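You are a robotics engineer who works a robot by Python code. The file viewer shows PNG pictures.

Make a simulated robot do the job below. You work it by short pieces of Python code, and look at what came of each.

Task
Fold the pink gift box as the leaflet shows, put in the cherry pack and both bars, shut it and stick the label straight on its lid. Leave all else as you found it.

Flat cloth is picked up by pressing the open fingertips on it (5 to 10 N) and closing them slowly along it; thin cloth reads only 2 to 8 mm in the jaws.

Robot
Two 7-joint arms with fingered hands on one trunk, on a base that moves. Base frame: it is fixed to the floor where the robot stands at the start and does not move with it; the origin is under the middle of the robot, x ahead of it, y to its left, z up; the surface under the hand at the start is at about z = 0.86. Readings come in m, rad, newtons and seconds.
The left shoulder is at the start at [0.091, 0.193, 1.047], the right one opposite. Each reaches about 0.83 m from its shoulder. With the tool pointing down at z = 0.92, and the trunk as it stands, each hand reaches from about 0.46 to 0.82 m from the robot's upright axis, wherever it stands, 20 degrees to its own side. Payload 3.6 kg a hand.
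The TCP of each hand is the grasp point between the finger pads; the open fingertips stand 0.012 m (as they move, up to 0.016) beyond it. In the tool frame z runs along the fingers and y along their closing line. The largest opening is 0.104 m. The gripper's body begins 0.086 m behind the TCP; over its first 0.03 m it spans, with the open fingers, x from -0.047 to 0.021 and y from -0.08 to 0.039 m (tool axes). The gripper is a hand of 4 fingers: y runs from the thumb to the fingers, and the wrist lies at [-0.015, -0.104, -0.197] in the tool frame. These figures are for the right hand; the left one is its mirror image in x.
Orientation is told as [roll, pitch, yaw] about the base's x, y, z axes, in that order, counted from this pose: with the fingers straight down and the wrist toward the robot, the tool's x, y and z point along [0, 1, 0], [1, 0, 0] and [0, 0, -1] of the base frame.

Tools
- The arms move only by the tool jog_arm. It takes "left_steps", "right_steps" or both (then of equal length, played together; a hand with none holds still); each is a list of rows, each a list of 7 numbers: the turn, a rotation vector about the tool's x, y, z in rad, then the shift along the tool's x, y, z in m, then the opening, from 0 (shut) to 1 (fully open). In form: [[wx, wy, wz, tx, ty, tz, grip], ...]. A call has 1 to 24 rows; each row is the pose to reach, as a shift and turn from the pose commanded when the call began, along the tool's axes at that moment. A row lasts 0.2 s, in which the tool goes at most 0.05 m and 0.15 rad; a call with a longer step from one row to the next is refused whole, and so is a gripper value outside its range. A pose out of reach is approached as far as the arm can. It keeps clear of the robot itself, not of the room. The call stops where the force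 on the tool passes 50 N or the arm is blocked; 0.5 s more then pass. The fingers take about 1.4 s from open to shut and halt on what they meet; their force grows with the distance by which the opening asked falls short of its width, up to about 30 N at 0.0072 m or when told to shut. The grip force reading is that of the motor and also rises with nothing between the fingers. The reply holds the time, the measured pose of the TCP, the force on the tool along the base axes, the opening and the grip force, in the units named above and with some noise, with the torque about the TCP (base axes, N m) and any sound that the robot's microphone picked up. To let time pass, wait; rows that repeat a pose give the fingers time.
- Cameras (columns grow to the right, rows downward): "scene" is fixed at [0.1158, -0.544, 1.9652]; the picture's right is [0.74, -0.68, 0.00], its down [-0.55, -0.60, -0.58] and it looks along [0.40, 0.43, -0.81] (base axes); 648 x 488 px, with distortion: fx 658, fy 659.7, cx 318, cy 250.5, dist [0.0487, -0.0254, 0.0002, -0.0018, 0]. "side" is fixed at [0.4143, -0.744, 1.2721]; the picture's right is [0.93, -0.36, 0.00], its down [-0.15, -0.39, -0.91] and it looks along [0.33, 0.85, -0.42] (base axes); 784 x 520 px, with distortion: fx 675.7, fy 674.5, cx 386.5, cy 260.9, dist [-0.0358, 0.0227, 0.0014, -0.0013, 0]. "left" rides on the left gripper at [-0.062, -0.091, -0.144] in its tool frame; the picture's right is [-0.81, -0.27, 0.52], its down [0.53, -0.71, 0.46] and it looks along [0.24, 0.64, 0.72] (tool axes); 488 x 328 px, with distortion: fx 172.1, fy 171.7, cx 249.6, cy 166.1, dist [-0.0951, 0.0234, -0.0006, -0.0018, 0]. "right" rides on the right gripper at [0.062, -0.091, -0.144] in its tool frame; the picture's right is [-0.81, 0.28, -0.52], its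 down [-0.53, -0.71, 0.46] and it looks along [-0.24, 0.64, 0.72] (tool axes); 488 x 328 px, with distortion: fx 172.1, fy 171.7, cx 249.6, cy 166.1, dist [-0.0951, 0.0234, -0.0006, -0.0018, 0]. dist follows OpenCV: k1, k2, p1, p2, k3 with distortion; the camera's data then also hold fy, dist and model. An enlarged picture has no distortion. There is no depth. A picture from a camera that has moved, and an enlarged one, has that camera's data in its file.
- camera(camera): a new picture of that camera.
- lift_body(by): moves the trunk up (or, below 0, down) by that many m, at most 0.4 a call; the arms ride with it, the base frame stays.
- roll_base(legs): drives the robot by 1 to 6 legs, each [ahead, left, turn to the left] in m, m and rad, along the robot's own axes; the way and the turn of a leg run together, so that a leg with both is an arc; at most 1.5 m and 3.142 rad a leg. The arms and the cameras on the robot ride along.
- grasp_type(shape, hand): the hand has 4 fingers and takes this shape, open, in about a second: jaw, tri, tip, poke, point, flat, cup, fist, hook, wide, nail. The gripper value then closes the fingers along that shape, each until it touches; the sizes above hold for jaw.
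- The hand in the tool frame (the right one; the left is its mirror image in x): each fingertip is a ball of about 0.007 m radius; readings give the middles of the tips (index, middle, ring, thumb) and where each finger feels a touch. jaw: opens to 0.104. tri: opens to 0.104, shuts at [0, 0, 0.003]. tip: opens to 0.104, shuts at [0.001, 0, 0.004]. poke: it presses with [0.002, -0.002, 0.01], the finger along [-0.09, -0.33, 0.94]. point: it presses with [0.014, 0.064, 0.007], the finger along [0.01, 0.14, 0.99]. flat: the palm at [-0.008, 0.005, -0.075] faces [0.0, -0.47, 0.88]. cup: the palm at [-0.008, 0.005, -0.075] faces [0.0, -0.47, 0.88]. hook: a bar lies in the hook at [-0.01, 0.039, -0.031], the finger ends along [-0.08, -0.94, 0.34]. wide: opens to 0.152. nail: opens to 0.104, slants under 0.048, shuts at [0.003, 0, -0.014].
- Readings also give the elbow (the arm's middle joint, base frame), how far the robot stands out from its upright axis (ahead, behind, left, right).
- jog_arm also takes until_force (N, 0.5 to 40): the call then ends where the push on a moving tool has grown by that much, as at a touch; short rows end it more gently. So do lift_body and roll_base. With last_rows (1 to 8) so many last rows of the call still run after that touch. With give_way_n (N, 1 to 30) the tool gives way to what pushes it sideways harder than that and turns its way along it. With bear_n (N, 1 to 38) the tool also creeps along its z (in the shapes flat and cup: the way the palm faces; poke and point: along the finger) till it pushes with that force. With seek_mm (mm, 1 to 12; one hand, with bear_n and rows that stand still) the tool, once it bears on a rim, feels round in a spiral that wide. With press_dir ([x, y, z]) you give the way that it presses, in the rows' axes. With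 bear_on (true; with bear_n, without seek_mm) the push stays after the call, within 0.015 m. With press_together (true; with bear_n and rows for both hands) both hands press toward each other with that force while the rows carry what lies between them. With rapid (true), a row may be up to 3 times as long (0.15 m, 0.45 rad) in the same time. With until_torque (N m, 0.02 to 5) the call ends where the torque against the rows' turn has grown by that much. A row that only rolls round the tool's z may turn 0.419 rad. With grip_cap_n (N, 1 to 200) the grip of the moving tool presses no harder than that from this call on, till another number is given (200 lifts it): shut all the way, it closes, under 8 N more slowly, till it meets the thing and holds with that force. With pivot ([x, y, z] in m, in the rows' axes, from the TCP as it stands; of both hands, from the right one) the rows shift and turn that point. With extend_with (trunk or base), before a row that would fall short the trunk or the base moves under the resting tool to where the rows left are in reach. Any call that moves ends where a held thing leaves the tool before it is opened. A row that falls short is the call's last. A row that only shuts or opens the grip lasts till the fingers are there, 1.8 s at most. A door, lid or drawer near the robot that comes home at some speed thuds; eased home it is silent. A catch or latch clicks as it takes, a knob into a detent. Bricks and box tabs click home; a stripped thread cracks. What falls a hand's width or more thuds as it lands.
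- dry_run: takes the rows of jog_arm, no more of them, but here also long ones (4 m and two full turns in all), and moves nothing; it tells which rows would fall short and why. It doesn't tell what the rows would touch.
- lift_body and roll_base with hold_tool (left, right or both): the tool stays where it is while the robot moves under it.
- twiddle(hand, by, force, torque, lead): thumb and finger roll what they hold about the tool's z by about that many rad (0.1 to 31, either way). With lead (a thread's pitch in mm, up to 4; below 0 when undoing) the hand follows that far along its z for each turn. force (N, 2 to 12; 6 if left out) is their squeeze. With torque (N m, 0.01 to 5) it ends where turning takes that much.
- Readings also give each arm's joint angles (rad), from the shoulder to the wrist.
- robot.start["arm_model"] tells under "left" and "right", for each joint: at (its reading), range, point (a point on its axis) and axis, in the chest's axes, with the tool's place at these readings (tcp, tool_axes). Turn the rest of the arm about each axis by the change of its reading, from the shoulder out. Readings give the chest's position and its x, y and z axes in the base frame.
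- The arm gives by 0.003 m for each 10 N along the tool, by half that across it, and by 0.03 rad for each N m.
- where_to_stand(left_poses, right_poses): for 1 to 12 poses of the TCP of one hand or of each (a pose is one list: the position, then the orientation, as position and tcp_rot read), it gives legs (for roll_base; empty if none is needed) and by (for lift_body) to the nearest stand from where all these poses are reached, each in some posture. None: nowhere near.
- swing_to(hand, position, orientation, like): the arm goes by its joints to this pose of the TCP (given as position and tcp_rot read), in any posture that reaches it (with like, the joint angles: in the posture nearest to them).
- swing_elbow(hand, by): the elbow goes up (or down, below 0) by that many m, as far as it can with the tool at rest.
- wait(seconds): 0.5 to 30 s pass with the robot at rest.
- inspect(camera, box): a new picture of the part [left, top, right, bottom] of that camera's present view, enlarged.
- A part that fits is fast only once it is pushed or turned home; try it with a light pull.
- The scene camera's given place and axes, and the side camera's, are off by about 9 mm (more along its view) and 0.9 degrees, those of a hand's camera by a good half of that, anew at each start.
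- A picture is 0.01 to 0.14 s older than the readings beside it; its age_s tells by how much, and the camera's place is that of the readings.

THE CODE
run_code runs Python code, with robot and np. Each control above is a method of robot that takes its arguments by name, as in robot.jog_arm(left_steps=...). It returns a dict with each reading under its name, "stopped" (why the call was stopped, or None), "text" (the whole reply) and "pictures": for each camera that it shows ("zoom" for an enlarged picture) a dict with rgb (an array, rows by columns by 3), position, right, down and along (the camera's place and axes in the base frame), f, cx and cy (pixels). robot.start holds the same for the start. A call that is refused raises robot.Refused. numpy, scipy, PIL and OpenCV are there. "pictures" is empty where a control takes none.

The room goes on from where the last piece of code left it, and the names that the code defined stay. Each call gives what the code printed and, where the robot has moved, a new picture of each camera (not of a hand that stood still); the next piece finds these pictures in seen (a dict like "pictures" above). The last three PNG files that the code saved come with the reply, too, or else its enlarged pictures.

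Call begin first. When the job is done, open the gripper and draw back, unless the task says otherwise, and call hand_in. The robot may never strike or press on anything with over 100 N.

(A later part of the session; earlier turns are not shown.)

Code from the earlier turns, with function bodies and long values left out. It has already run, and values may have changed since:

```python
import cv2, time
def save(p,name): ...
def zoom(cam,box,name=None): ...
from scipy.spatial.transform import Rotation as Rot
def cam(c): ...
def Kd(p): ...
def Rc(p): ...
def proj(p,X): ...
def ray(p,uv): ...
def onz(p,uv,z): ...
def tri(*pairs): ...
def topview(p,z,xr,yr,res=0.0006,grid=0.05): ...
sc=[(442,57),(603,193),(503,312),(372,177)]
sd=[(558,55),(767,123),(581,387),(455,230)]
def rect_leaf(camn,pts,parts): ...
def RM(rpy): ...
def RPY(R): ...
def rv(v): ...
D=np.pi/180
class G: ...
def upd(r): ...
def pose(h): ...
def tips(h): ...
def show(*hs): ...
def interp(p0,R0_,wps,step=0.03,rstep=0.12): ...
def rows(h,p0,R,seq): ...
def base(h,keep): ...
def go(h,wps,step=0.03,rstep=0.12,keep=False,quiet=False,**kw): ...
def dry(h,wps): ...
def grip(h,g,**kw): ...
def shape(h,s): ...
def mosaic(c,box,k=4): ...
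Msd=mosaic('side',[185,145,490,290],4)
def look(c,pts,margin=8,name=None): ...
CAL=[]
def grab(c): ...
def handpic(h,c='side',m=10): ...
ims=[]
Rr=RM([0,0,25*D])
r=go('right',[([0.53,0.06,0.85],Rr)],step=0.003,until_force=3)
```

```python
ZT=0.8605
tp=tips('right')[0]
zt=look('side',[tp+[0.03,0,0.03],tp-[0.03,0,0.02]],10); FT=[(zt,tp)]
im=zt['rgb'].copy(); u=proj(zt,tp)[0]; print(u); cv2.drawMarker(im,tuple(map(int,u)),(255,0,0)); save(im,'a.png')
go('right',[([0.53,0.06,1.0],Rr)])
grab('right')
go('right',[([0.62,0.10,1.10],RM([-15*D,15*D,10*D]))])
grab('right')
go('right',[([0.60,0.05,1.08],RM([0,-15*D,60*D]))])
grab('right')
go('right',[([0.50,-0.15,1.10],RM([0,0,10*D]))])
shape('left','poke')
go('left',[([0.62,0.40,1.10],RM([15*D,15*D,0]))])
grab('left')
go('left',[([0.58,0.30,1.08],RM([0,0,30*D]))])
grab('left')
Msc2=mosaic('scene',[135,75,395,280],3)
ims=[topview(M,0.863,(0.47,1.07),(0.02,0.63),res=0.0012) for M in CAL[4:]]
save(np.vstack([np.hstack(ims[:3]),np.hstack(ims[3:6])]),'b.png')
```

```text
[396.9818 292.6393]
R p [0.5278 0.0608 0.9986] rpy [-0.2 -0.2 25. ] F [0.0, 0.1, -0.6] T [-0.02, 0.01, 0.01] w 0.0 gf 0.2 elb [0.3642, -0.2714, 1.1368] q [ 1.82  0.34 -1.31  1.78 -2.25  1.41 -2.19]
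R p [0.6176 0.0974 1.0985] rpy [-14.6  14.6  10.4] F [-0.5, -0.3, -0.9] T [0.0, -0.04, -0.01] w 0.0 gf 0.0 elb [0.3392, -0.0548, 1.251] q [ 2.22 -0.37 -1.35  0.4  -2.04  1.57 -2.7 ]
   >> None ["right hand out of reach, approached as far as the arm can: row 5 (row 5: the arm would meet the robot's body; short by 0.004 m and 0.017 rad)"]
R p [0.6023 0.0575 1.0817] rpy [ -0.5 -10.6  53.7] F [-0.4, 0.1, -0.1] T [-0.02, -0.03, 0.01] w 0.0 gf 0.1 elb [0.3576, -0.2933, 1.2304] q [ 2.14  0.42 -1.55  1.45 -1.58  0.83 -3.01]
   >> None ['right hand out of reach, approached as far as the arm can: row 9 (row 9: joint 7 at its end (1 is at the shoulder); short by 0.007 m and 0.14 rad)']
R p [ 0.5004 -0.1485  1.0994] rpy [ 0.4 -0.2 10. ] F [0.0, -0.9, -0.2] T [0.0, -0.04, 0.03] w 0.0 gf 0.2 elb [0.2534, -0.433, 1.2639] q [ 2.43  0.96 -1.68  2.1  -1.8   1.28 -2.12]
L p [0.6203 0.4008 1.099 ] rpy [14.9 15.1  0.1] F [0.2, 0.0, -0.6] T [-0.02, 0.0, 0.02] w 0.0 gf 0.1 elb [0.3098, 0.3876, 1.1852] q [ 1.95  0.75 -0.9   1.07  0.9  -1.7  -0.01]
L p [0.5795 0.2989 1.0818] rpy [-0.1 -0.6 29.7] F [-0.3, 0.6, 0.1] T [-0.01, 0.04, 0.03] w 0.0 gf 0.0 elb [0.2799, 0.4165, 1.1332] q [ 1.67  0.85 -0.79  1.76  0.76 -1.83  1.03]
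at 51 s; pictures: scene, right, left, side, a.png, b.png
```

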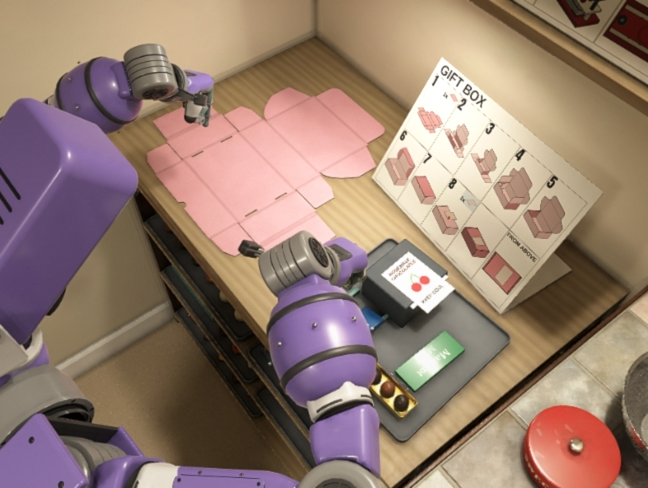

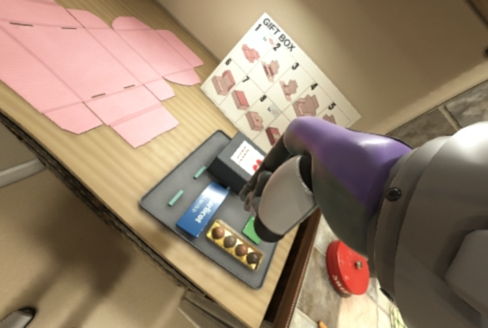

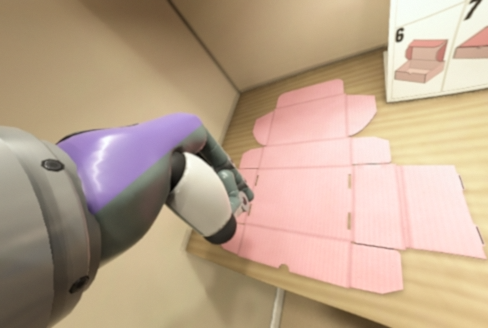

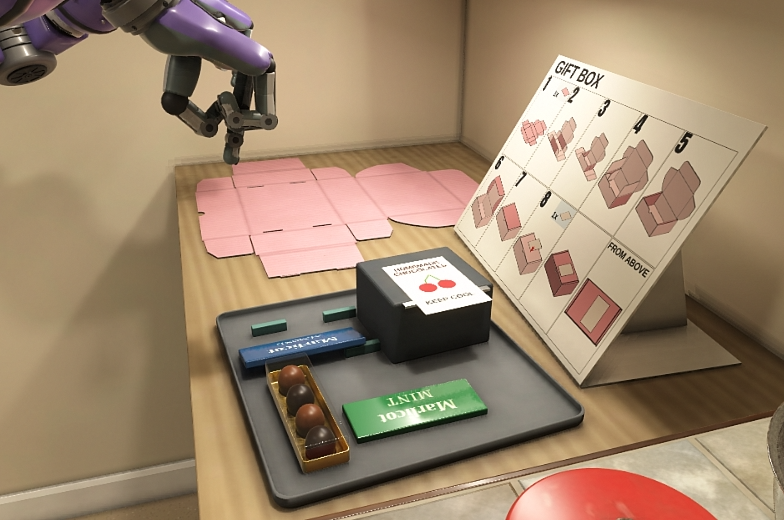

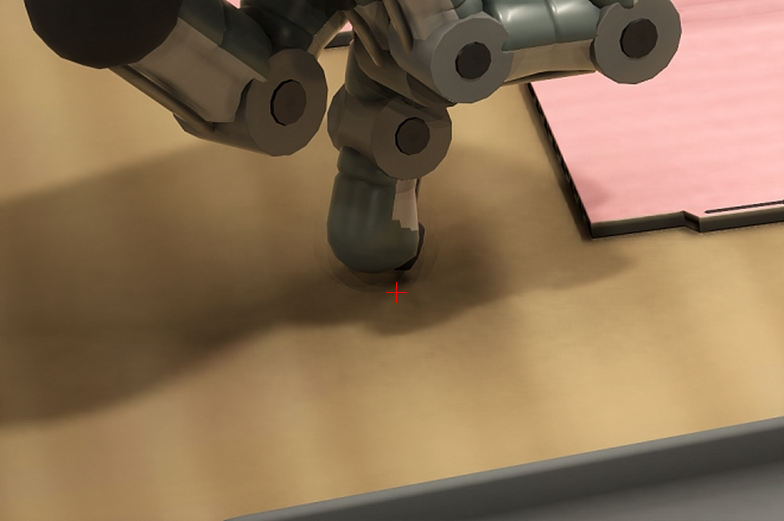

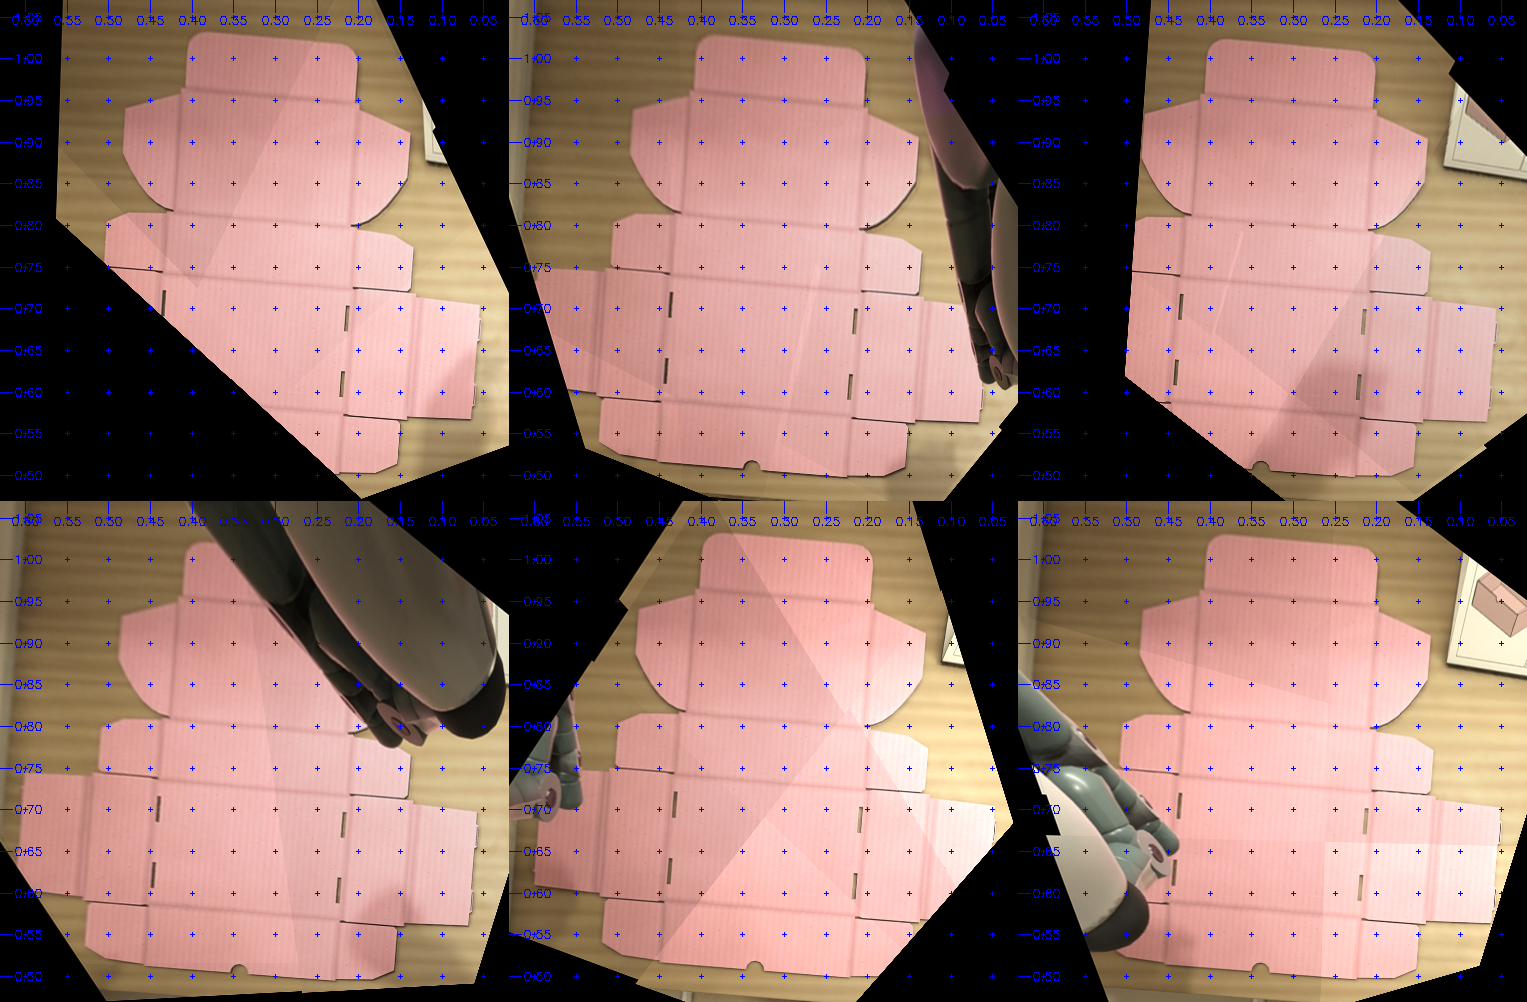

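```python
from scipy.optimize import least_squares
ZB=ZT+0.003
res=0.0005; XR=(0.45,1.09); YR=(0.0,0.65)
feat=np.array([(417,716),(403,872),(853,756),(839,912),(603,1095),(339,260),(1012,322),(475,218),(888,256),(500,95),(880,130),(295,518),(1010,585),(248,1045),(965,1108),(107,630),(84,903),(1174,727),(440,500),(872,538),(829,1128),(377,1087),(1010,695),(270,630)],float)
F0=np.c_[1.07-feat[:,1]*res,0.63-feat[:,0]*res,np.full(len(feat),ZB)]
def pk(im):
    a=im.astype(np.float32)+1
    m=(a[...,0]+a[...,2]-2*a[...,1])/a.sum(-1)+ (a[...,2]-a[...,1])/a.sum(-1)
    return cv2.GaussianBlur(np.clip(m,-0.08,0.02),(0,0),1.5)
def px(X): return np.array([(YR[1]-X[1])/res,(XR[1]-X[0])/res])
ref=pk(topview(Msc2,ZB,XR,YR,res,0))
OBS=[]
views=[Msc2,Msd]+CAL
for vi,M in enumerate(views):
    tv=topview(M,ZB,XR,YR,res,0); im=pk(tv); n=0; sh=[]
    for fi,X in enumerate(F0):
        c,r=np.round(px(X)).astype(int); h=40 if fi<4 else 30; s=26 if vi>0 else 2
        off=(0,0) if vi==0 else ((-24,4) if vi>1 else (-int(60*(X[1]+0.744)/1.1),-30))
        if vi==1: s=50
        T=ref[r-h:r+h,c-h:c+h]; c2,r2=c+off[0],r+off[1]
        if min(r2-h-s,c2-h-s)<0 or T.shape!=(2*h,2*h): continue
        W=im[r2-h-s:r2+h+s,c2-h-s:c2+h+s]
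        if W.shape!=(2*h+2*s,)*2: continue
        m=cv2.matchTemplate(W,T,cv2.TM_CCOEFF_NORMED); _,mx,_,l=cv2.minMaxLoc(m)
        cc,rr=c2+l[0]-s,r2+l[1]-s
        if mx<(0.6 if fi<4 else 0.88) or (tv[rr-h:rr+h,cc-h:cc+h].sum(-1)==0).any(): continue
        Xm=np.array([XR[1]-rr*res,YR[1]-cc*res,ZB]); OBS.append((vi,fi,proj(M,Xm)[0])); n+=1; sh.append(Xm[:2]-X[:2])
    print(vi,M['cam'],n,np.median(sh,0) if sh else None)
def corr(P,cp):
    c=P['cam']; Q=dict(P); v=cp[c]; R=Rc(P)
    Rn=rv(v[:3])@R; Q['right'],Q['down'],Q['along']=Rn; Q['position']=np.array(P['position'])+R.T@v[3:]
    return Q
names=['scene','side','left','right']
zt['cam']='side'
def unpack(x): return {n:x[6*i:6*i+6] for i,n in enumerate(names)},np.c_[x[24:24+2*len(F0)].reshape(-1,2),np.full(len(F0),ZB)],x[24+2*len(F0):].reshape(-1,6)
def resid(x):
    cp,F,dv=unpack(x); out=[]
    for vi,M in enumerate(views):
        o=[q for q in OBS if q[0]==vi]
        if not o: continue
        c2=dict(cp); c2[M['cam']]=cp[M['cam']]+(dv[vi] if vi>1 else 0)
        Q=corr(M,c2); X=F[[q[1] for q in o]]
        e=(proj(Q,X)-np.array([q[2] for q in o]))/M['f']*np.linalg.norm(X-Q['position'],axis=1)[:,None]/0.0006
        out.append(e.ravel())
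    out.append((proj(corr(zt,cp),FT[0][1])[0]-[372,232])/zt['f']*0.9/0.0012)
    for n in names:
        k=1 if n in('scene','side') else 0.55
        out.append(cp[n]/(k*np.array([.009,.009,.009,.005,.005,.008])))
    out.append((dv/np.array([.002,.002,.002,.0005,.0005,.0005])).ravel())
    out.append((F-F0)[:,:2].ravel()/0.05)
    return np.concatenate(out)
x0=np.r_[np.zeros(24),F0[:,:2].ravel(),np.zeros(6*len(views))]
sol=least_squares(resid,x0,loss='soft_l1',f_scale=2.0)
CP,FF,dv=unpack(sol.x); print(CP); print(np.percentile(np.abs(sol.fun),[50,90,99])); print(FF[:5])
C=np.linalg.inv(sol.jac.T@sol.jac); print(np.sqrt(np.diag(C))[24:34])
```

```text
0 scene 24 [0. 0.]
1 side 13 [-0.007  0.051]
2 left 15 [0.0015 0.008 ]
3 right 14 [0.0015 0.0172]
4 right 19 [-0.002  0.015]
5 left 17 [-0.0005  0.007 ]
6 right 14 [-0.0025  0.0143]
7 right 18 [-0.007   0.0138]
8 right 15 [-0.007   0.0135]
9 right 14 [-0.0102  0.0155]
10 left 20 [-0.004   0.0088]
11 left 18 [-0.005   0.0128]
{'scene': array([ 0.0009,  0.0047,  0.0118, -0.003 , -0.0019, -0.0016]), 'side': array([ 0.0136, -0.0029,  0.0008,  0.0035, -0.0033, -0.0111]), 'left': array([ 0.0077, -0.006 ,  0.0022,  0.0026,  0.0003,  0.0035]), 'right': array([ 0.01  ,  0.0031,  0.0099,  0.0042, -0.0004, -0.0018])}
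[0.2737 0.9382 3.1999]
[[0.7002 0.4289 0.8635]
 [0.622  0.435  0.8635]
 [0.6836 0.2107 0.8635]
 [0.6052 0.2167 0.8635]
 [0.5122 0.3334 0.8635]]
[0.001  0.001  0.0009 0.0009 0.0008 0.0008 0.0008 0.0008 0.0008 0.0008]
at 51 s; pictures: none, as the robot has not moved
```

```python
def fix(P,c=None):
    if P.get('fixed'): return P
    P=dict(P); P['cam']=c or P['cam']; Q=corr(P,CP); Q['fixed']=True; return Q
def cam(c): return fix(robot.camera(camera=c)['pictures'][c],c)
def zoom(c,box,name=None):
    p=fix(robot.inspect(camera=c,box=[int(b) for b in box])['pictures']['zoom'],c)
    if name: save(p,name)
    return p
S0={k:fix(v,k) for k,v in robot.start['pictures'].items()}
Mc=fix(Msc2)
ctr=FF[:4].mean(0); ex=(FF[0]+FF[2]-FF[1]-FF[3]); ey=(FF[0]+FF[1]-FF[2]-FF[3])
print(ctr,np.arctan2(ex[1],ex[0])/D,np.arctan2(-ey[0],ey[1])/D)
G.B=np.array([ctr[0],ctr[1],np.arctan2(-ey[0],ey[1])])
def Rz(a): return rv([0,0,a])
def b2w(P,B=None):
    B=G.B if B is None else B
    return np.array(P,float)@Rz(B[2]).T+[B[0],B[1],ZT]
def w2b(P,B=None):
    B=G.B if B is None else B
    return (np.array(P,float)-[B[0],B[1],ZT])@Rz(B[2])
def boxview(p,z,xr,yr,res=0.0005,grid=0.05):
    Q=dict(p); Q['position']=w2b(p['position'])
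    for k in ('right','down','along'): Q[k]=np.array(p[k])@Rz(G.B[2])
    return topview(Q,z,xr,yr,res,grid)
save(boxview(Mc,0.003,(-0.17,0.39),(-0.29,0.29)),'a.png')
print('wall',onz(S0['scene'],[(135,119),(225,77),(316,37)],ZT))
print('back',onz(S0['scene'],[(316,37),(400,108),(625,290)],ZT))
print('front',onz(S0['scene'],[(195,252),(245,315),(392,487)],ZT))
print('wall side',onz(S0['side'],[(176,166),(260,160),(460,141)],ZT), onz(S0['side'],[(80,512),(195,487)],0.0))
print('front side',onz(S0['side'],[(176,166),(187,300),(199,519)],ZT))
for a,b in zip(sc,sd): print(tri((S0['scene'],a),(S0['side'],b)))
save(topview(cam('scene'),ZT,(0.3,1.15),(-0.45,0.7),res=0.001),'c.png')
```

```text
[0.6528 0.3228 0.8635] -4.398838550949266 -4.378068650860831
wall [[0.5799 0.6296 0.8605]
 [0.8339 0.6092 0.8605]
 [1.1148 0.5766 0.8605]]
back [[ 1.1148  0.5766  0.8605]
 [ 1.0844  0.2341  0.8605]
 [ 1.0371 -0.4268  0.8605]]
front [[ 0.4566  0.215   0.8605]
 [ 0.4408  0.0288  0.8605]
 [ 0.4208 -0.387   0.8605]]
wall side [[0.4977 0.627  0.8605]
 [0.6651 0.6048 0.8605]
 [1.1204 0.5857 0.8605]] [[0.159  0.6622 0.    ]
 [0.4356 0.6466 0.    ]]
front side [[ 0.4977  0.627   0.8605]
 [ 0.4534  0.0426  0.8605]
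 [ 0.4198 -0.3316  0.8605]]
(array([1.0151, 0.0928, 1.1286]), [0.0013, 0.0013])
(array([ 0.9495, -0.3244,  1.1322]), [0.0009, 0.0009])
(array([ 0.8116, -0.2994,  0.8647]), [0.0035, 0.0035])
(array([0.8725, 0.1173, 0.8637]), [0.0002, 0.0002])
at 51 s; pictures: a.png, c.png
```

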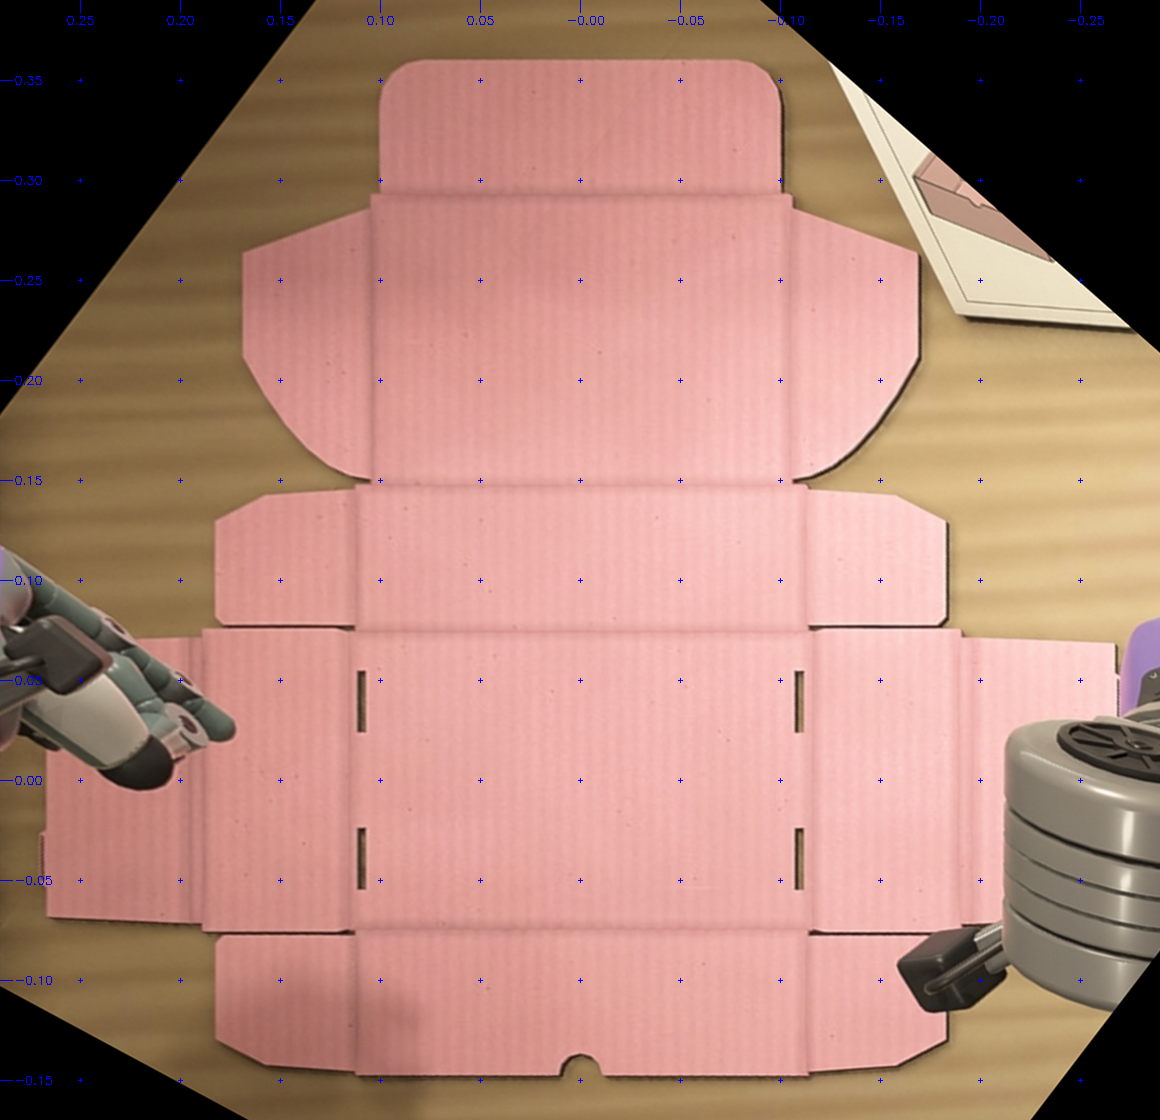

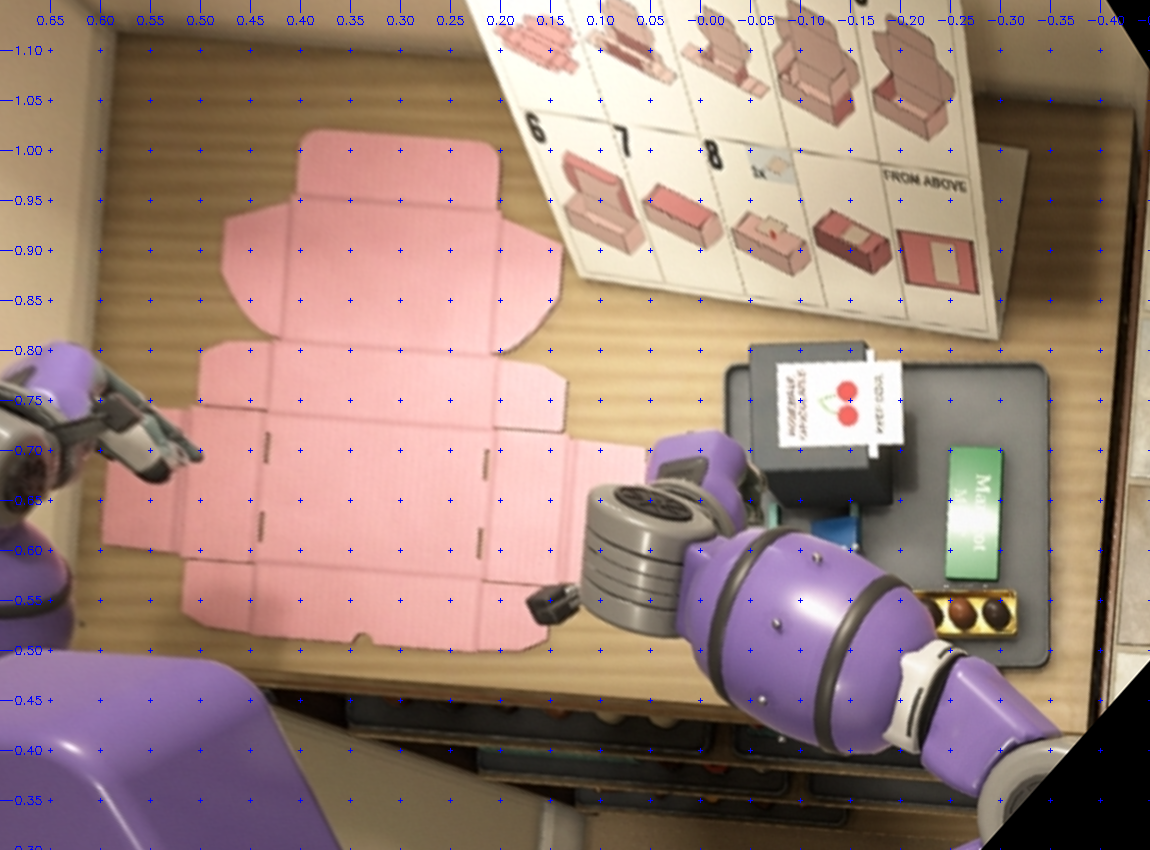

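```python
AM=robot.start['arm_model']
def chest(): return np.array(G.st['chest position']),np.array(G.st['chest axes']).T
def fk(h,q,ch=None):
    m=AM[h]; cp,cR=ch or chest()
    R=np.eye(3); t=np.zeros(3); P=[];A=[]
    for i in range(7):
        a=np.array(m['axis'][i]); a=a/np.linalg.norm(a); p=np.array(m['point'][i])
        P.append(cp+cR@(R@p+t)); A.append(cR@R@a)
        Ri=rv(a*(q[i]-m['at'][i])); t=R@(p-Ri@p)+t; R=R@Ri
    U,_,Vt=np.linalg.svd(np.array(m['tool_axes']).T)
    return cp+cR@(R@np.array(m['tcp'])+t), cR@R@U@Vt, np.array(P),np.array(A)
for h in ('left','right'):
    p,R,P,A=fk(h,G.st[h+'_joint angles']); print(p,pose(h)[0],RPY(R)/D,P[3],G.st[h+'_elbow']); print((P-p)@R)
def chest_at(x,y,hd,z):
    pit=np.interp(z,[1.058,1.2012,1.31],[35.5,26.1,19])*D; dx=np.interp(z,[1.058,1.2012,1.31],[0.0786,0.0528,0.03])
    return np.array([x,y,z])+Rz(hd)@[dx,0,0], Rz(hd)@rv([0,pit,0])
def ik(h,p,R,q0,ch=None,it=60):
    rg=np.array(AM[h]['range']); q=np.array(q0,float)
    for k in range(it):
        pp,RR,P,A=fk(h,q,ch); e=np.r_[p-pp,0.3*Rot.from_matrix(R@RR.T).as_rotvec()]
        if np.linalg.norm(e)<3e-4: return q,True,P
        J=np.r_[np.cross(A,pp-P).T,0.3*A.T]
        dq=J.T@np.linalg.solve(J@J.T+1e-4*np.eye(6),e); dq*=min(1,0.4/np.abs(dq).max())
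        q=np.clip(q+dq,rg[:,0]+0.03,rg[:,1]-0.03)
    return q,False,P
def iks(h,p,R,ch=None,n=25):
    rg=np.array(AM[h]['range']); out=[]; rs=np.random.RandomState(0)
    for i in range(n):
        q0=np.r_[rs.uniform([0.3,0,-2,0.5],[2.4,1.5,0.5,2.2]),rs.uniform(rg[4:,0],rg[4:,1])]
        q,ok,P=ik(h,np.array(p,float),R,q0,ch)
        if ok: out.append((min((q-rg[:,0]).min(),(rg[:,1]-q).min()),q,P[3]))
    out.sort(key=lambda o:-o[0]); return out
ch=chest_at(0.03,0.05,22*D,1.25)
for h,p,rpy in (('left',[0.64,0.34,0.875],[0,0,0]),('right',[0.38,0.2,0.88],[0,-20,20]),('right',[0.56,0.16,0.9],[0,0,86]),('right',[0.56,0.16,0.9],[0,0,-94]),('right',[0.88,0.26,0.87],[0,0,10]),('left',[0.5,0.4,0.9],[0,0,-45])):
    print(h,p,rpy)
    for o in iks(h,p,RM(np.array(rpy)*D),ch)[:4]: print('   ',round(o[0],2),np.round(o[1],2),np.round(o[2],2))
```

```text
[0.5797 0.2995 1.0818] [0.5795 0.2989 1.0818] [-0.1085 -0.5708 29.8206] [0.2806 0.414  1.1351] [0.2799, 0.4165, 1.1332]
[[ 0.1042 -0.5315 -0.1159]
 [ 0.1632 -0.4977 -0.1157]
 [ 0.1954 -0.4127 -0.0937]
 [ 0.248  -0.202  -0.0558]
 [ 0.1773 -0.1516 -0.0982]
 [ 0.015  -0.1044 -0.1972]
 [ 0.015  -0.0713 -0.1532]]
[ 0.5012 -0.1485  1.0999] [ 0.5005 -0.1486  1.0994] [ 0.2096 -0.0352  9.9729] [ 0.2548 -0.4301  1.2676] [0.2517, -0.4322, 1.2662]
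[[ 0.0999 -0.4247 -0.0922]
 [ 0.0329 -0.4365 -0.0925]
 [-0.051  -0.4006 -0.1135]
 [-0.2341 -0.2913 -0.1687]
 [-0.1752 -0.2162 -0.1838]
 [-0.015  -0.1044 -0.1972]
 [-0.015  -0.0714 -0.1533]]
left [0.64, 0.34, 0.875] [0, 0, 0]
    0.66 [ 1.49  0.26 -1.21  0.97  0.86 -0.87  0.35] [0.25 0.41 1.11]
    0.64 [ 1.46  0.24 -1.12  0.97  0.8  -0.9   0.31] [0.25 0.4  1.1 ]
    0.6 [ 1.38  0.2  -0.92  0.97  0.68 -0.97  0.22] [0.25 0.39 1.08]
    0.54 [ 1.32  0.14 -0.75  0.97  0.57 -1.02  0.14] [0.25 0.37 1.07]
right [0.38, 0.2, 0.88] [0, -20, 20]
    0.31 [ 0.54  0.3  -1.11  2.2  -0.65 -1.56  1.07] [ 0.23 -0.15  0.94]
    0.31 [ 0.56  0.31 -1.14  2.2  -0.64 -1.57  1.09] [ 0.24 -0.15  0.94]
    0.31 [ 0.35  0.18 -0.94  2.2  -0.73 -1.41  0.89] [ 0.17 -0.14  0.93]
    0.31 [ 0.12 -0.02 -0.74  2.2  -0.81 -1.18  0.65] [ 0.09 -0.11  0.94]
right [0.56, 0.16, 0.9] [0, 0, 86]
    0.93 [ 1.59  0.76 -1.48  1.59  1.53 -0.79 -0.4 ] [ 0.44 -0.2   1.15]
    0.93 [ 1.62  0.77 -1.52  1.59  1.55 -0.77 -0.4 ] [ 0.45 -0.2   1.16]
    0.93 [ 1.25  0.67 -0.97  1.59  1.3  -1.08 -0.45] [ 0.42 -0.19  1.08]
    0.91 [ 1.23  0.66 -0.94  1.59  1.28 -1.1  -0.46] [ 0.41 -0.19  1.08]
right [0.56, 0.16, 0.9] [0, 0, -94]
    0.13 [ 2.03 -0.05 -2.36  0.95  1.97 -1.61  2.87] [0.43 0.04 1.24]
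    0.03 [ 1.73  0.1  -1.66  0.95 -1.86  1.97 -0.25] [0.44 0.01 1.17]
    0.03 [ 2.09 -0.11 -2.54  0.95  2.14 -1.53  2.83] [0.43 0.06 1.25]
right [0.88, 0.26, 0.87] [0, 0, 10]
left [0.5, 0.4, 0.9] [0, 0, -45]
    1.1 [ 1.59  0.76 -1.43  1.36  1.76 -0.88 -0.76] [0.15 0.52 1.15]
    1.0 [ 1.68  0.76 -1.57  1.36  1.85 -0.81 -0.78] [0.16 0.52 1.17]
    0.88 [ 1.75  0.76 -1.69  1.36  1.94 -0.76 -0.81] [0.16 0.52 1.18]
    0.87 [ 1.3   0.66 -0.91  1.36  1.45 -1.14 -0.75] [0.15 0.49 1.09]
at 51 s; pictures: none, as the robot has not moved
```

```python
print('feet',onz(S0['left'],[(425,297),(480,300)],0.05), onz(S0['right'],[(12,323)],0.05))
q=np.array(G.st['right_joint angles']); print(q)
qa=np.array([1.6,0.9,-0.9,1.9,-1.8,0.25,-2.12]); qb=qa.copy(); qb[4]+=np.pi; qb[5]*=-1; qb[6]+=np.pi
qc=np.array([1.7,0.9,-1.0,1.9,1.34,-1.3,1.02])
for a,b in ((q,qa),(qa,qb),(qb,qc)):
    for s in (0,0.5,1):
        p,R,P,A=fk('right',a+(b-a)*s); print(p,np.round(RPY(R)/D),P[3],P[5])
    print()
```

```text
feet [[ 0.1479  0.0468  0.05  ]
 [ 0.1074 -0.1013  0.05  ]] [[0.0956 0.0967 0.05  ]]
[ 2.421  0.956 -1.681  2.093 -1.808  1.278 -2.117]
[ 0.5012 -0.1485  1.0999] [ 0. -0. 10.] [ 0.2548 -0.4301  1.2676] [ 0.401  -0.182   1.2969]
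[ 0.5355 -0.0331  1.1531] [ 34. -17.  16.] [ 0.2752 -0.4249  1.197 ] [ 0.432  -0.193   1.2704]
[ 0.5732 -0.0426  1.2483] [ 74. -33.  -1.] [ 0.266  -0.4222  1.1211] [ 0.4589 -0.2336  1.226 ]

[ 0.5732 -0.0426  1.2483] [ 74. -33.  -1.] [ 0.266  -0.4222  1.1211] [ 0.4589 -0.2336  1.226 ]
[ 0.6155 -0.1026  1.3173] [-130.   12.   92.] [ 0.266  -0.4222  1.1211] [ 0.4589 -0.2336  1.2261]
[ 0.5733 -0.0427  1.2483] [ 74. -33.  -1.] [ 0.266  -0.4222  1.1211] [ 0.459  -0.2337  1.226 ]

[ 0.5733 -0.0427  1.2483] [ 74. -33.  -1.] [ 0.266  -0.4222  1.1211] [ 0.459  -0.2337  1.226 ]
[ 0.5671 -0.0562  1.1371] [ 48. -12.   7.] [ 0.2695 -0.4216  1.1299] [ 0.4591 -0.2278  1.2314]
[ 0.5274 -0.1165  1.0519] [26.  9.  5.] [ 0.2726 -0.4211  1.1388] [ 0.459  -0.2224  1.2366]
at 51 s; pictures: none, as the robot has not moved
```

```python
def swing(h,p,R,like=None):
    kw={} if like is None else {'like':[float(v) for v in like]}
    r=upd(robot.swing_to(hand=h,position=[float(v) for v in p],orientation=[float(v) for v in RPY(R)],**kw)); G.cmd.pop(h,None); show(h); return r
for qq in (qa,qb,qc):
    p,R,P,A=fk('right',qq); swing('right',p,R,qq)
go('right',[([0.50,-0.12,1.10],RM([0,0,15*D]))])
print(G.st['text'])
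```

```text
R p [ 0.5728 -0.0421  1.2494] rpy [ 73.9 -32.8  -1.3] F [-0.2, 0.7, -0.4] T [0.01, 0.01, 0.0] w 0.0 gf 0.1 elb [0.246, -0.4165, 1.3129] q [-0.44  2.29  0.79  1.9   1.81  0.48  1.05]
R p [ 0.574  -0.0429  1.2472] rpy [ 73.9 -32.9  -1.4] F [0.9, 1.3, -0.1] T [0.02, 0.04, -0.04] w 0.0 gf 0.1 elb [0.2519, -0.4132, 1.3119] q [-0.44  2.29  0.79  1.9   1.81  0.48  1.05]
R p [ 0.528  -0.1169  1.0504] rpy [26.1  8.8  4.9] F [0.1, 0.6, 0.0] T [0.01, -0.02, -0.01] w 0.0 gf 0.1 elb [0.2724, -0.4178, 1.1357] q [ 1.69  0.89 -0.99  1.9   1.34 -1.31  1.02]
R p [ 0.4988 -0.1198  1.1009] rpy [-0.3 -0.1 14.9] F [0.0, 0.4, 1.0] T [-0.01, -0.01, 0.02] w 0.0 gf 0.0 elb [0.2944, -0.4068, 1.1825] q [ 1.93  0.82 -1.08  2.08  1.18 -1.58  0.9 ]
t: 62.4
left_position: [0.5797, 0.2994, 1.0815]
left_tcp_rot: [0.001, -0.006, 0.517]
left_contact_force: [-0.4, 0.2, 0.1]
left_torque: [0.0, -0.01, 0.01]
left_grip_width: 0.0
left_grip_force: 0.1
left_shape: poke
left_fingertips: [[-0.0021, 0.0011, 0.0037], [0.0088, -0.0032, -0.0472], [0.026, -0.0069, -0.0546], [-0.0056, -0.0029, -0.0412]]
left_joint angles: [1.677, 0.852, -0.798, 1.752, 0.768, -1.829, 1.028]
left_elbow: [0.2812, 0.4157, 1.1341]
right_position: [0.4988, -0.1198, 1.1009]
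right_tcp_rot: [-0.005, -0.002, 0.26]
right_contact_force: [0.0, 0.4, 1.0]
right_torque: [-0.01, -0.01, 0.02]
right_grip_width: 0.0
right_grip_force: 0.0
right_shape: poke
right_fingertips: [[0.0019, 0.0001, 0.003], [-0.0081, -0.0028, -0.0468], [-0.0257, -0.0072, -0.0545], [0.0067, -0.0026, -0.041]]
right_joint angles: [1.929, 0.824, -1.082, 2.082, 1.183, -1.585, 0.895]
right_elbow: [0.2944, -0.4068, 1.1825]
right joints allow a turn about the tool's z of: [2.618, -3.316]
trunk travel left (down, up): [-0.424, 0.112]
robot x, y, heading: [-0.0045, -0.0001, 0.002]
stands out: [0.623, 0.26, 0.493, 0.477]
chest position: [0.0468, 0.0008, 1.202]
chest axes: [[0.8982, 0.0, -0.4395], [0.0, 1.0, -0.0001], [0.4395, 0.0, 0.8982]]
at 62 s; pictures: scene, right, side
```

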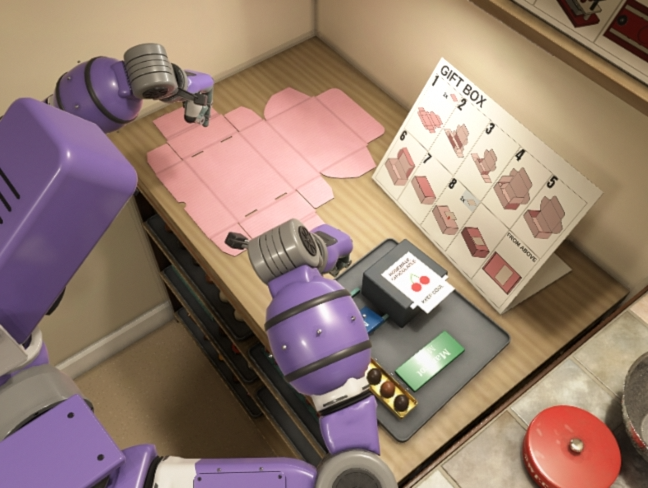

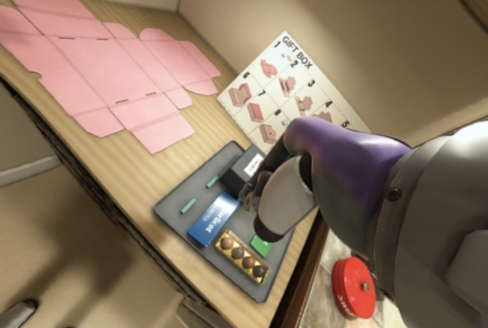

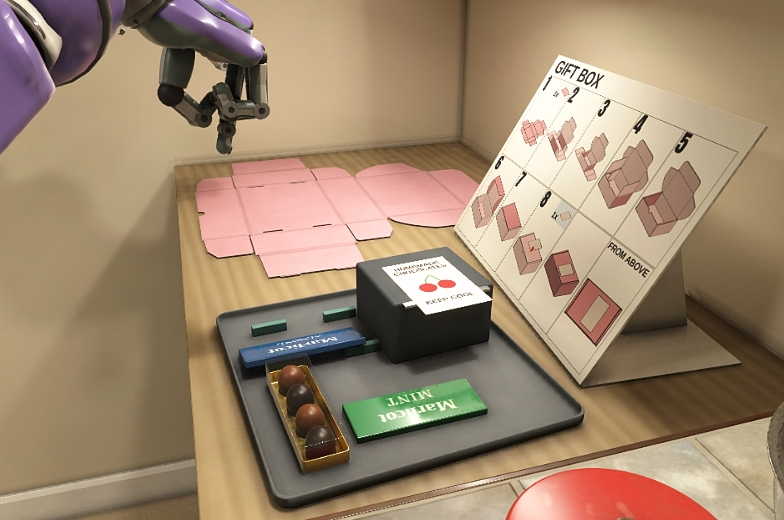

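```python
def wallgap(P): P=np.atleast_2d(P); return (0.672-0.072*P[:,0]-P[:,1])
def predict(h,wps):
    p0,R=pose(h); q=np.array(G.st[h+'_joint angles']); gap=9; okall=True; mm=9; rg=np.array(AM[h]['range'])
    for p,Rr,_ in interp(p0,R,wps,0.03,0.15):
        q,ok,P=ik(h,p,Rr,q); okall&=ok; gap=min(gap,wallgap(P[2:]).min()); mm=min(mm,(q-rg[:,0]).min(),(rg[:,1]-q).min())
    return dict(ok=okall,gap=round(gap,3),margin=round(mm,2),q=np.round(q,2),elb=np.round(P[3],2))
_go=go
def go(h,wps,**kw):
    if h=='left':
        pr=predict(h,wps)
        if pr['gap']<0.10: raise Exception('left arm too near the wall %s'%pr)
    return _go(h,wps,**kw)
def roll_to(x,y,hd,**kw):
    x0,y0,h0=G.st['robot x, y, heading']; dh=hd-h0
    d=Rz(-h0)[:2,:2]@[x-x0,y-y0]
    if abs(dh)>1e-3:
        V=np.array([[np.sin(dh),-(1-np.cos(dh))],[1-np.cos(dh),np.sin(dh)]])/dh; d=np.linalg.solve(V,d)
    r=upd(robot.roll_base(legs=[[float(d[0]),float(d[1]),float(dh)]],**kw)); G.cmd={}
    print('base',G.st['robot x, y, heading'],G.st['stands out'],r['stopped']); show(); return r
go('right',[([0.48,-0.2,1.10],RM([0,0,15*D]))])
go('left',[([0.58,0.30,1.05],RM([0,0,0]))])
roll_to(0.03,0.08,18*D,hold_tool='left');
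```

```text
R p [ 0.4806 -0.2013  1.0976] rpy [ 0.2  0.2 14.9] F [-0.6, -0.1, 0.1] T [-0.02, 0.03, -0.01] w 0.0 gf 0.1 elb [0.2308, -0.4565, 1.1803] q [ 1.85  1.09 -0.99  2.14  1.3  -1.5   0.73]
L p [0.5809 0.2997 1.0503] rpy [0.2 0.1 0.2] F [-1.1, 0.4, 0.1] T [-0.01, 0.01, -0.03] w 0.0 gf 0.2 elb [0.245, 0.439, 1.124] q [ 1.55  0.96 -0.73  1.74  1.   -1.49  0.54]
base [0.0334, 0.0826, 0.316] [0.634, 0.26, 0.376, 0.532] None
L p [0.5778 0.3017 1.0507] rpy [0.  0.3 0.6] F [-0.1, 0.1, 0.2] T [-0.01, 0.0, 0.0] w 0.0 gf 0.0 elb [0.2716, 0.477, 1.1153] q [ 1.71  0.43 -0.94  1.68  0.87 -1.58  0.67]
R p [0.5521 0.0391 1.098 ] rpy [ 0.1  0.1 33.1] F [-0.6, -0.3, 0.4] T [0.01, -0.01, -0.01] w 0.0 gf 0.0 elb [0.3958, -0.284, 1.179] q [ 1.85  1.09 -0.99  2.14  1.3  -1.5   0.73]
at 68 s; pictures: scene, right, left, side
```

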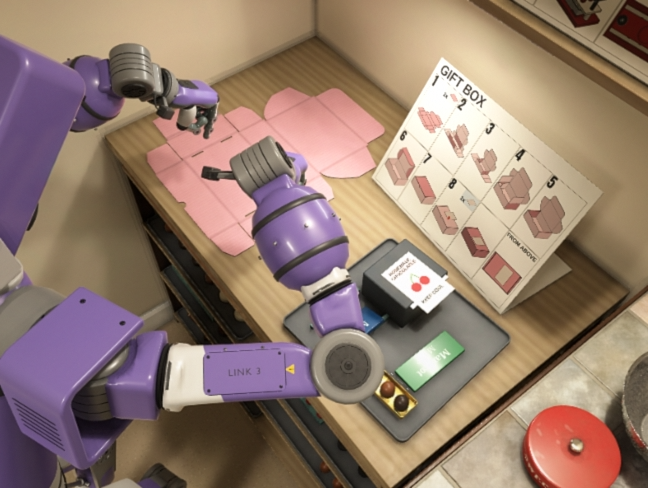

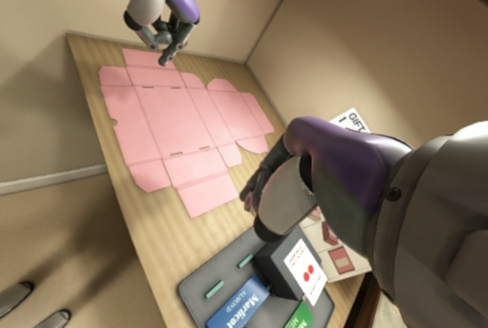

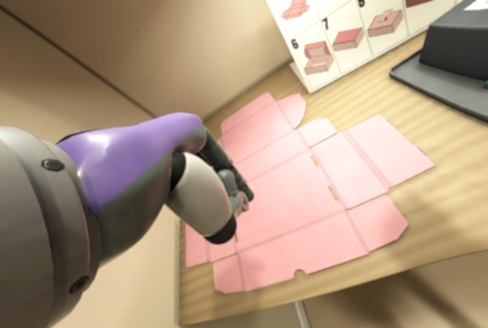

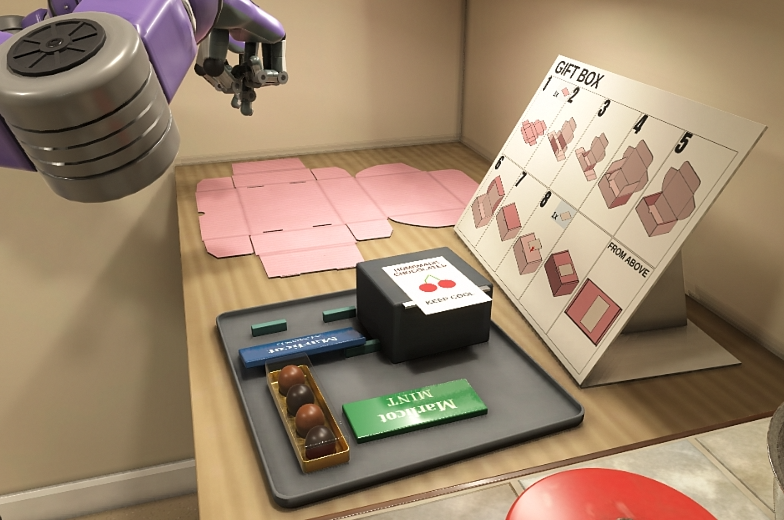

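```python
ANG={k:0. for k in 'front back lid tuck flapL flapR efL efR ebL ebR sL sR tL tR iL iR'.split()}
def HT(p,ax,a):
    T=np.eye(4); R=rv(np.array(ax,float)*a*D); p=np.array([p[0],p[1],0.0015]); T[:3,:3]=R; T[:3,3]=p-R@p; return T
def frames(A):
    T={'base':np.eye(4)}
    T['front']=HT((-0.075,0),(0,1,0),A['front']); T['back']=HT((0.075,0),(0,-1,0),A['back'])
    T['lid']=T['back']@HT((0.147,0),(0,-1,0),A['lid']); T['tuck']=T['lid']@HT((0.2925,0),(0,-1,0),A['tuck'])
    for n,s in (('L',1),('R',-1)):
        T['flap'+n]=T['lid']@HT((0,s*0.104),(s,0,0),A['flap'+n])
        T['ef'+n]=T['front']@HT((0,s*0.1125),(s,0,0),A['ef'+n]); T['eb'+n]=T['back']@HT((0,s*0.1125),(s,0,0),A['eb'+n])
        T['s'+n]=HT((0,s*0.116),(s,0,0),A['s'+n]); T['t'+n]=T['s'+n]@HT((0,s*0.189),(s,0,0),A['t'+n]); T['i'+n]=T['t'+n]@HT((0,s*0.1955),(s,0,0),A['i'+n])
    return T
def rc(x0,x1,y0,y1): return [(x0,y0),(x1,y0),(x1,y1),(x0,y1)]
POLY={'base':rc(-.075,.075,-.116,.116),'front':[(-.075,-.113),(-.148,-.113),(-.148,-.011),(-.137,0),(-.148,.011),(-.148,.113),(-.075,.113)],'back':rc(.075,.147,-.113,.113),'lid':rc(.147,.2925,-.105,.105),
 'tuck':[(.2925,-.1),(.342,-.1),(.355,-.093),(.36,-.08),(.36,.08),(.355,.093),(.342,.1),(.2925,.1)]}
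for n,s in (('L',1),('R',-1)):
    f=lambda L:[(x,s*y) for x,y in L]
    POLY['flap'+n]=f([(.15,.104),(.154,.12),(.166,.137),(.186,.153),(.212,.169),(.263,.169),(.286,.104)])
    POLY['ef'+n]=f([(-.0775,.1125),(-.0775,.179),(-.081,.183),(-.13,.183),(-.143,.158),(-.146,.1125)])
    POLY['eb'+n]=f([(.0775,.1125),(.0775,.179),(.081,.183),(.13,.183),(.143,.158),(.146,.1125)])
    POLY['s'+n]=f(rc(-.076,.076,.116,.189)); POLY['t'+n]=f(rc(-.072,.072,.189,.1955)); POLY['i'+n]=f([(-.072,.1955),(.072,.1955),(.068,.267),(-.068,.267)])
def pt(panel,x,y,z=0.0015,A=None):
    return (frames({**ANG,**(A or {})})[panel]@[x,y,z,1])[:3]
def overlay(P,A=None,B=None,col=(0,120,255),k=1,only=None):
    T=frames({**ANG,**(A or {})}); im=P['rgb'].copy()
    if k!=1: im=cv2.resize(im,None,fx=k,fy=k,interpolation=cv2.INTER_CUBIC)
    for n,pl in POLY.items():
        if only and n not in only: continue
        a=np.array([(T[n]@[x,y,0.0015,1])[:3] for x,y in pl]); a=np.vstack([a,a[:1]])
        a=np.vstack([np.linspace(a[i],a[i+1],6) for i in range(len(a)-1)]); X=b2w(a,B)
        if ((X-P['position'])@P['along']).min()<0.02: continue
        uv=(proj(P,X)+0.5)*k-0.5
        if np.abs(uv).max()<1e4: cv2.polylines(im,[np.round(uv*16).astype(np.int32)],False,col,1,cv2.LINE_AA,4)
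    return im
def RB(roll=0,pitch=0,yaw=0): return Rz(G.B[2])@RM(np.array([roll,pitch,yaw])*D)
def bz(c,lo,hi,m=6):
    pts=b2w([[x,y,z] for x in (lo[0],hi[0]) for y in (lo[1],hi[1]) for z in (lo[2],hi[2])])
    return look(c,pts,m)
save(overlay(bz('right',(-0.15,-0.27,0),(0.2,0.27,0)),k=2),'a.png')
shape('left','jaw')
Rl=RB(0,1,0)
go('left',[(b2w([0.06,0.04,0.10]),Rl),(b2w([0.06,0.04,0.03]),Rl)])
go('left',[(b2w([0.06,0.04,0.0]),Rl)],step=0.003,until_force=5);
print(G.st['left_fingertips'], w2b(tips('left')))
```

```text
L p [0.7162 0.3553 0.8897] rpy [ 0.1  1.  -4.3] F [0.2, -0.2, 0.7] T [0.01, 0.0, -0.02] w 0.1018 gf 0.0 elb [0.328, 0.3617, 1.1133] q [ 1.72  0.02 -0.92  0.45  0.91 -0.92 -0.07]
L p [0.7157 0.3593 0.876 ] rpy [ 0.2  0.6 -4.5] F [-0.1, 0.6, 2.2] T [0.02, -0.11, 0.06] w 0.102 gf 0.1 elb [0.3278, 0.3535, 1.1138] q [ 1.72 -0.01 -0.91  0.37  0.92 -0.87 -0.13]
   >> stopped in row 8 (left hand): the force on the tool changed by as much as was asked; the commanded pose now lies on the row's line, as far along as the tool got ['left_touch: [-, [0.0074, 0.063, 0.012], -, -]', "stopped in row 8 (left hand): the force on the tool changed by as much as was asked; the commanded pose now lies on the row's line, as far along as the tool got"]
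[[-0.0058, 0.0581, 0.0036], [0.0107, 0.0601, 0.0037], [0.0268, 0.0588, -0.0006], [-0.0004, -0.0593, 0.0022]] [[0.118  0.0353 0.0112]
 [0.12   0.0518 0.0112]
 [0.1188 0.0679 0.0156]
 [0.0006 0.0409 0.014 ]]
at 74 s; pictures: scene, left, side, a.png
```

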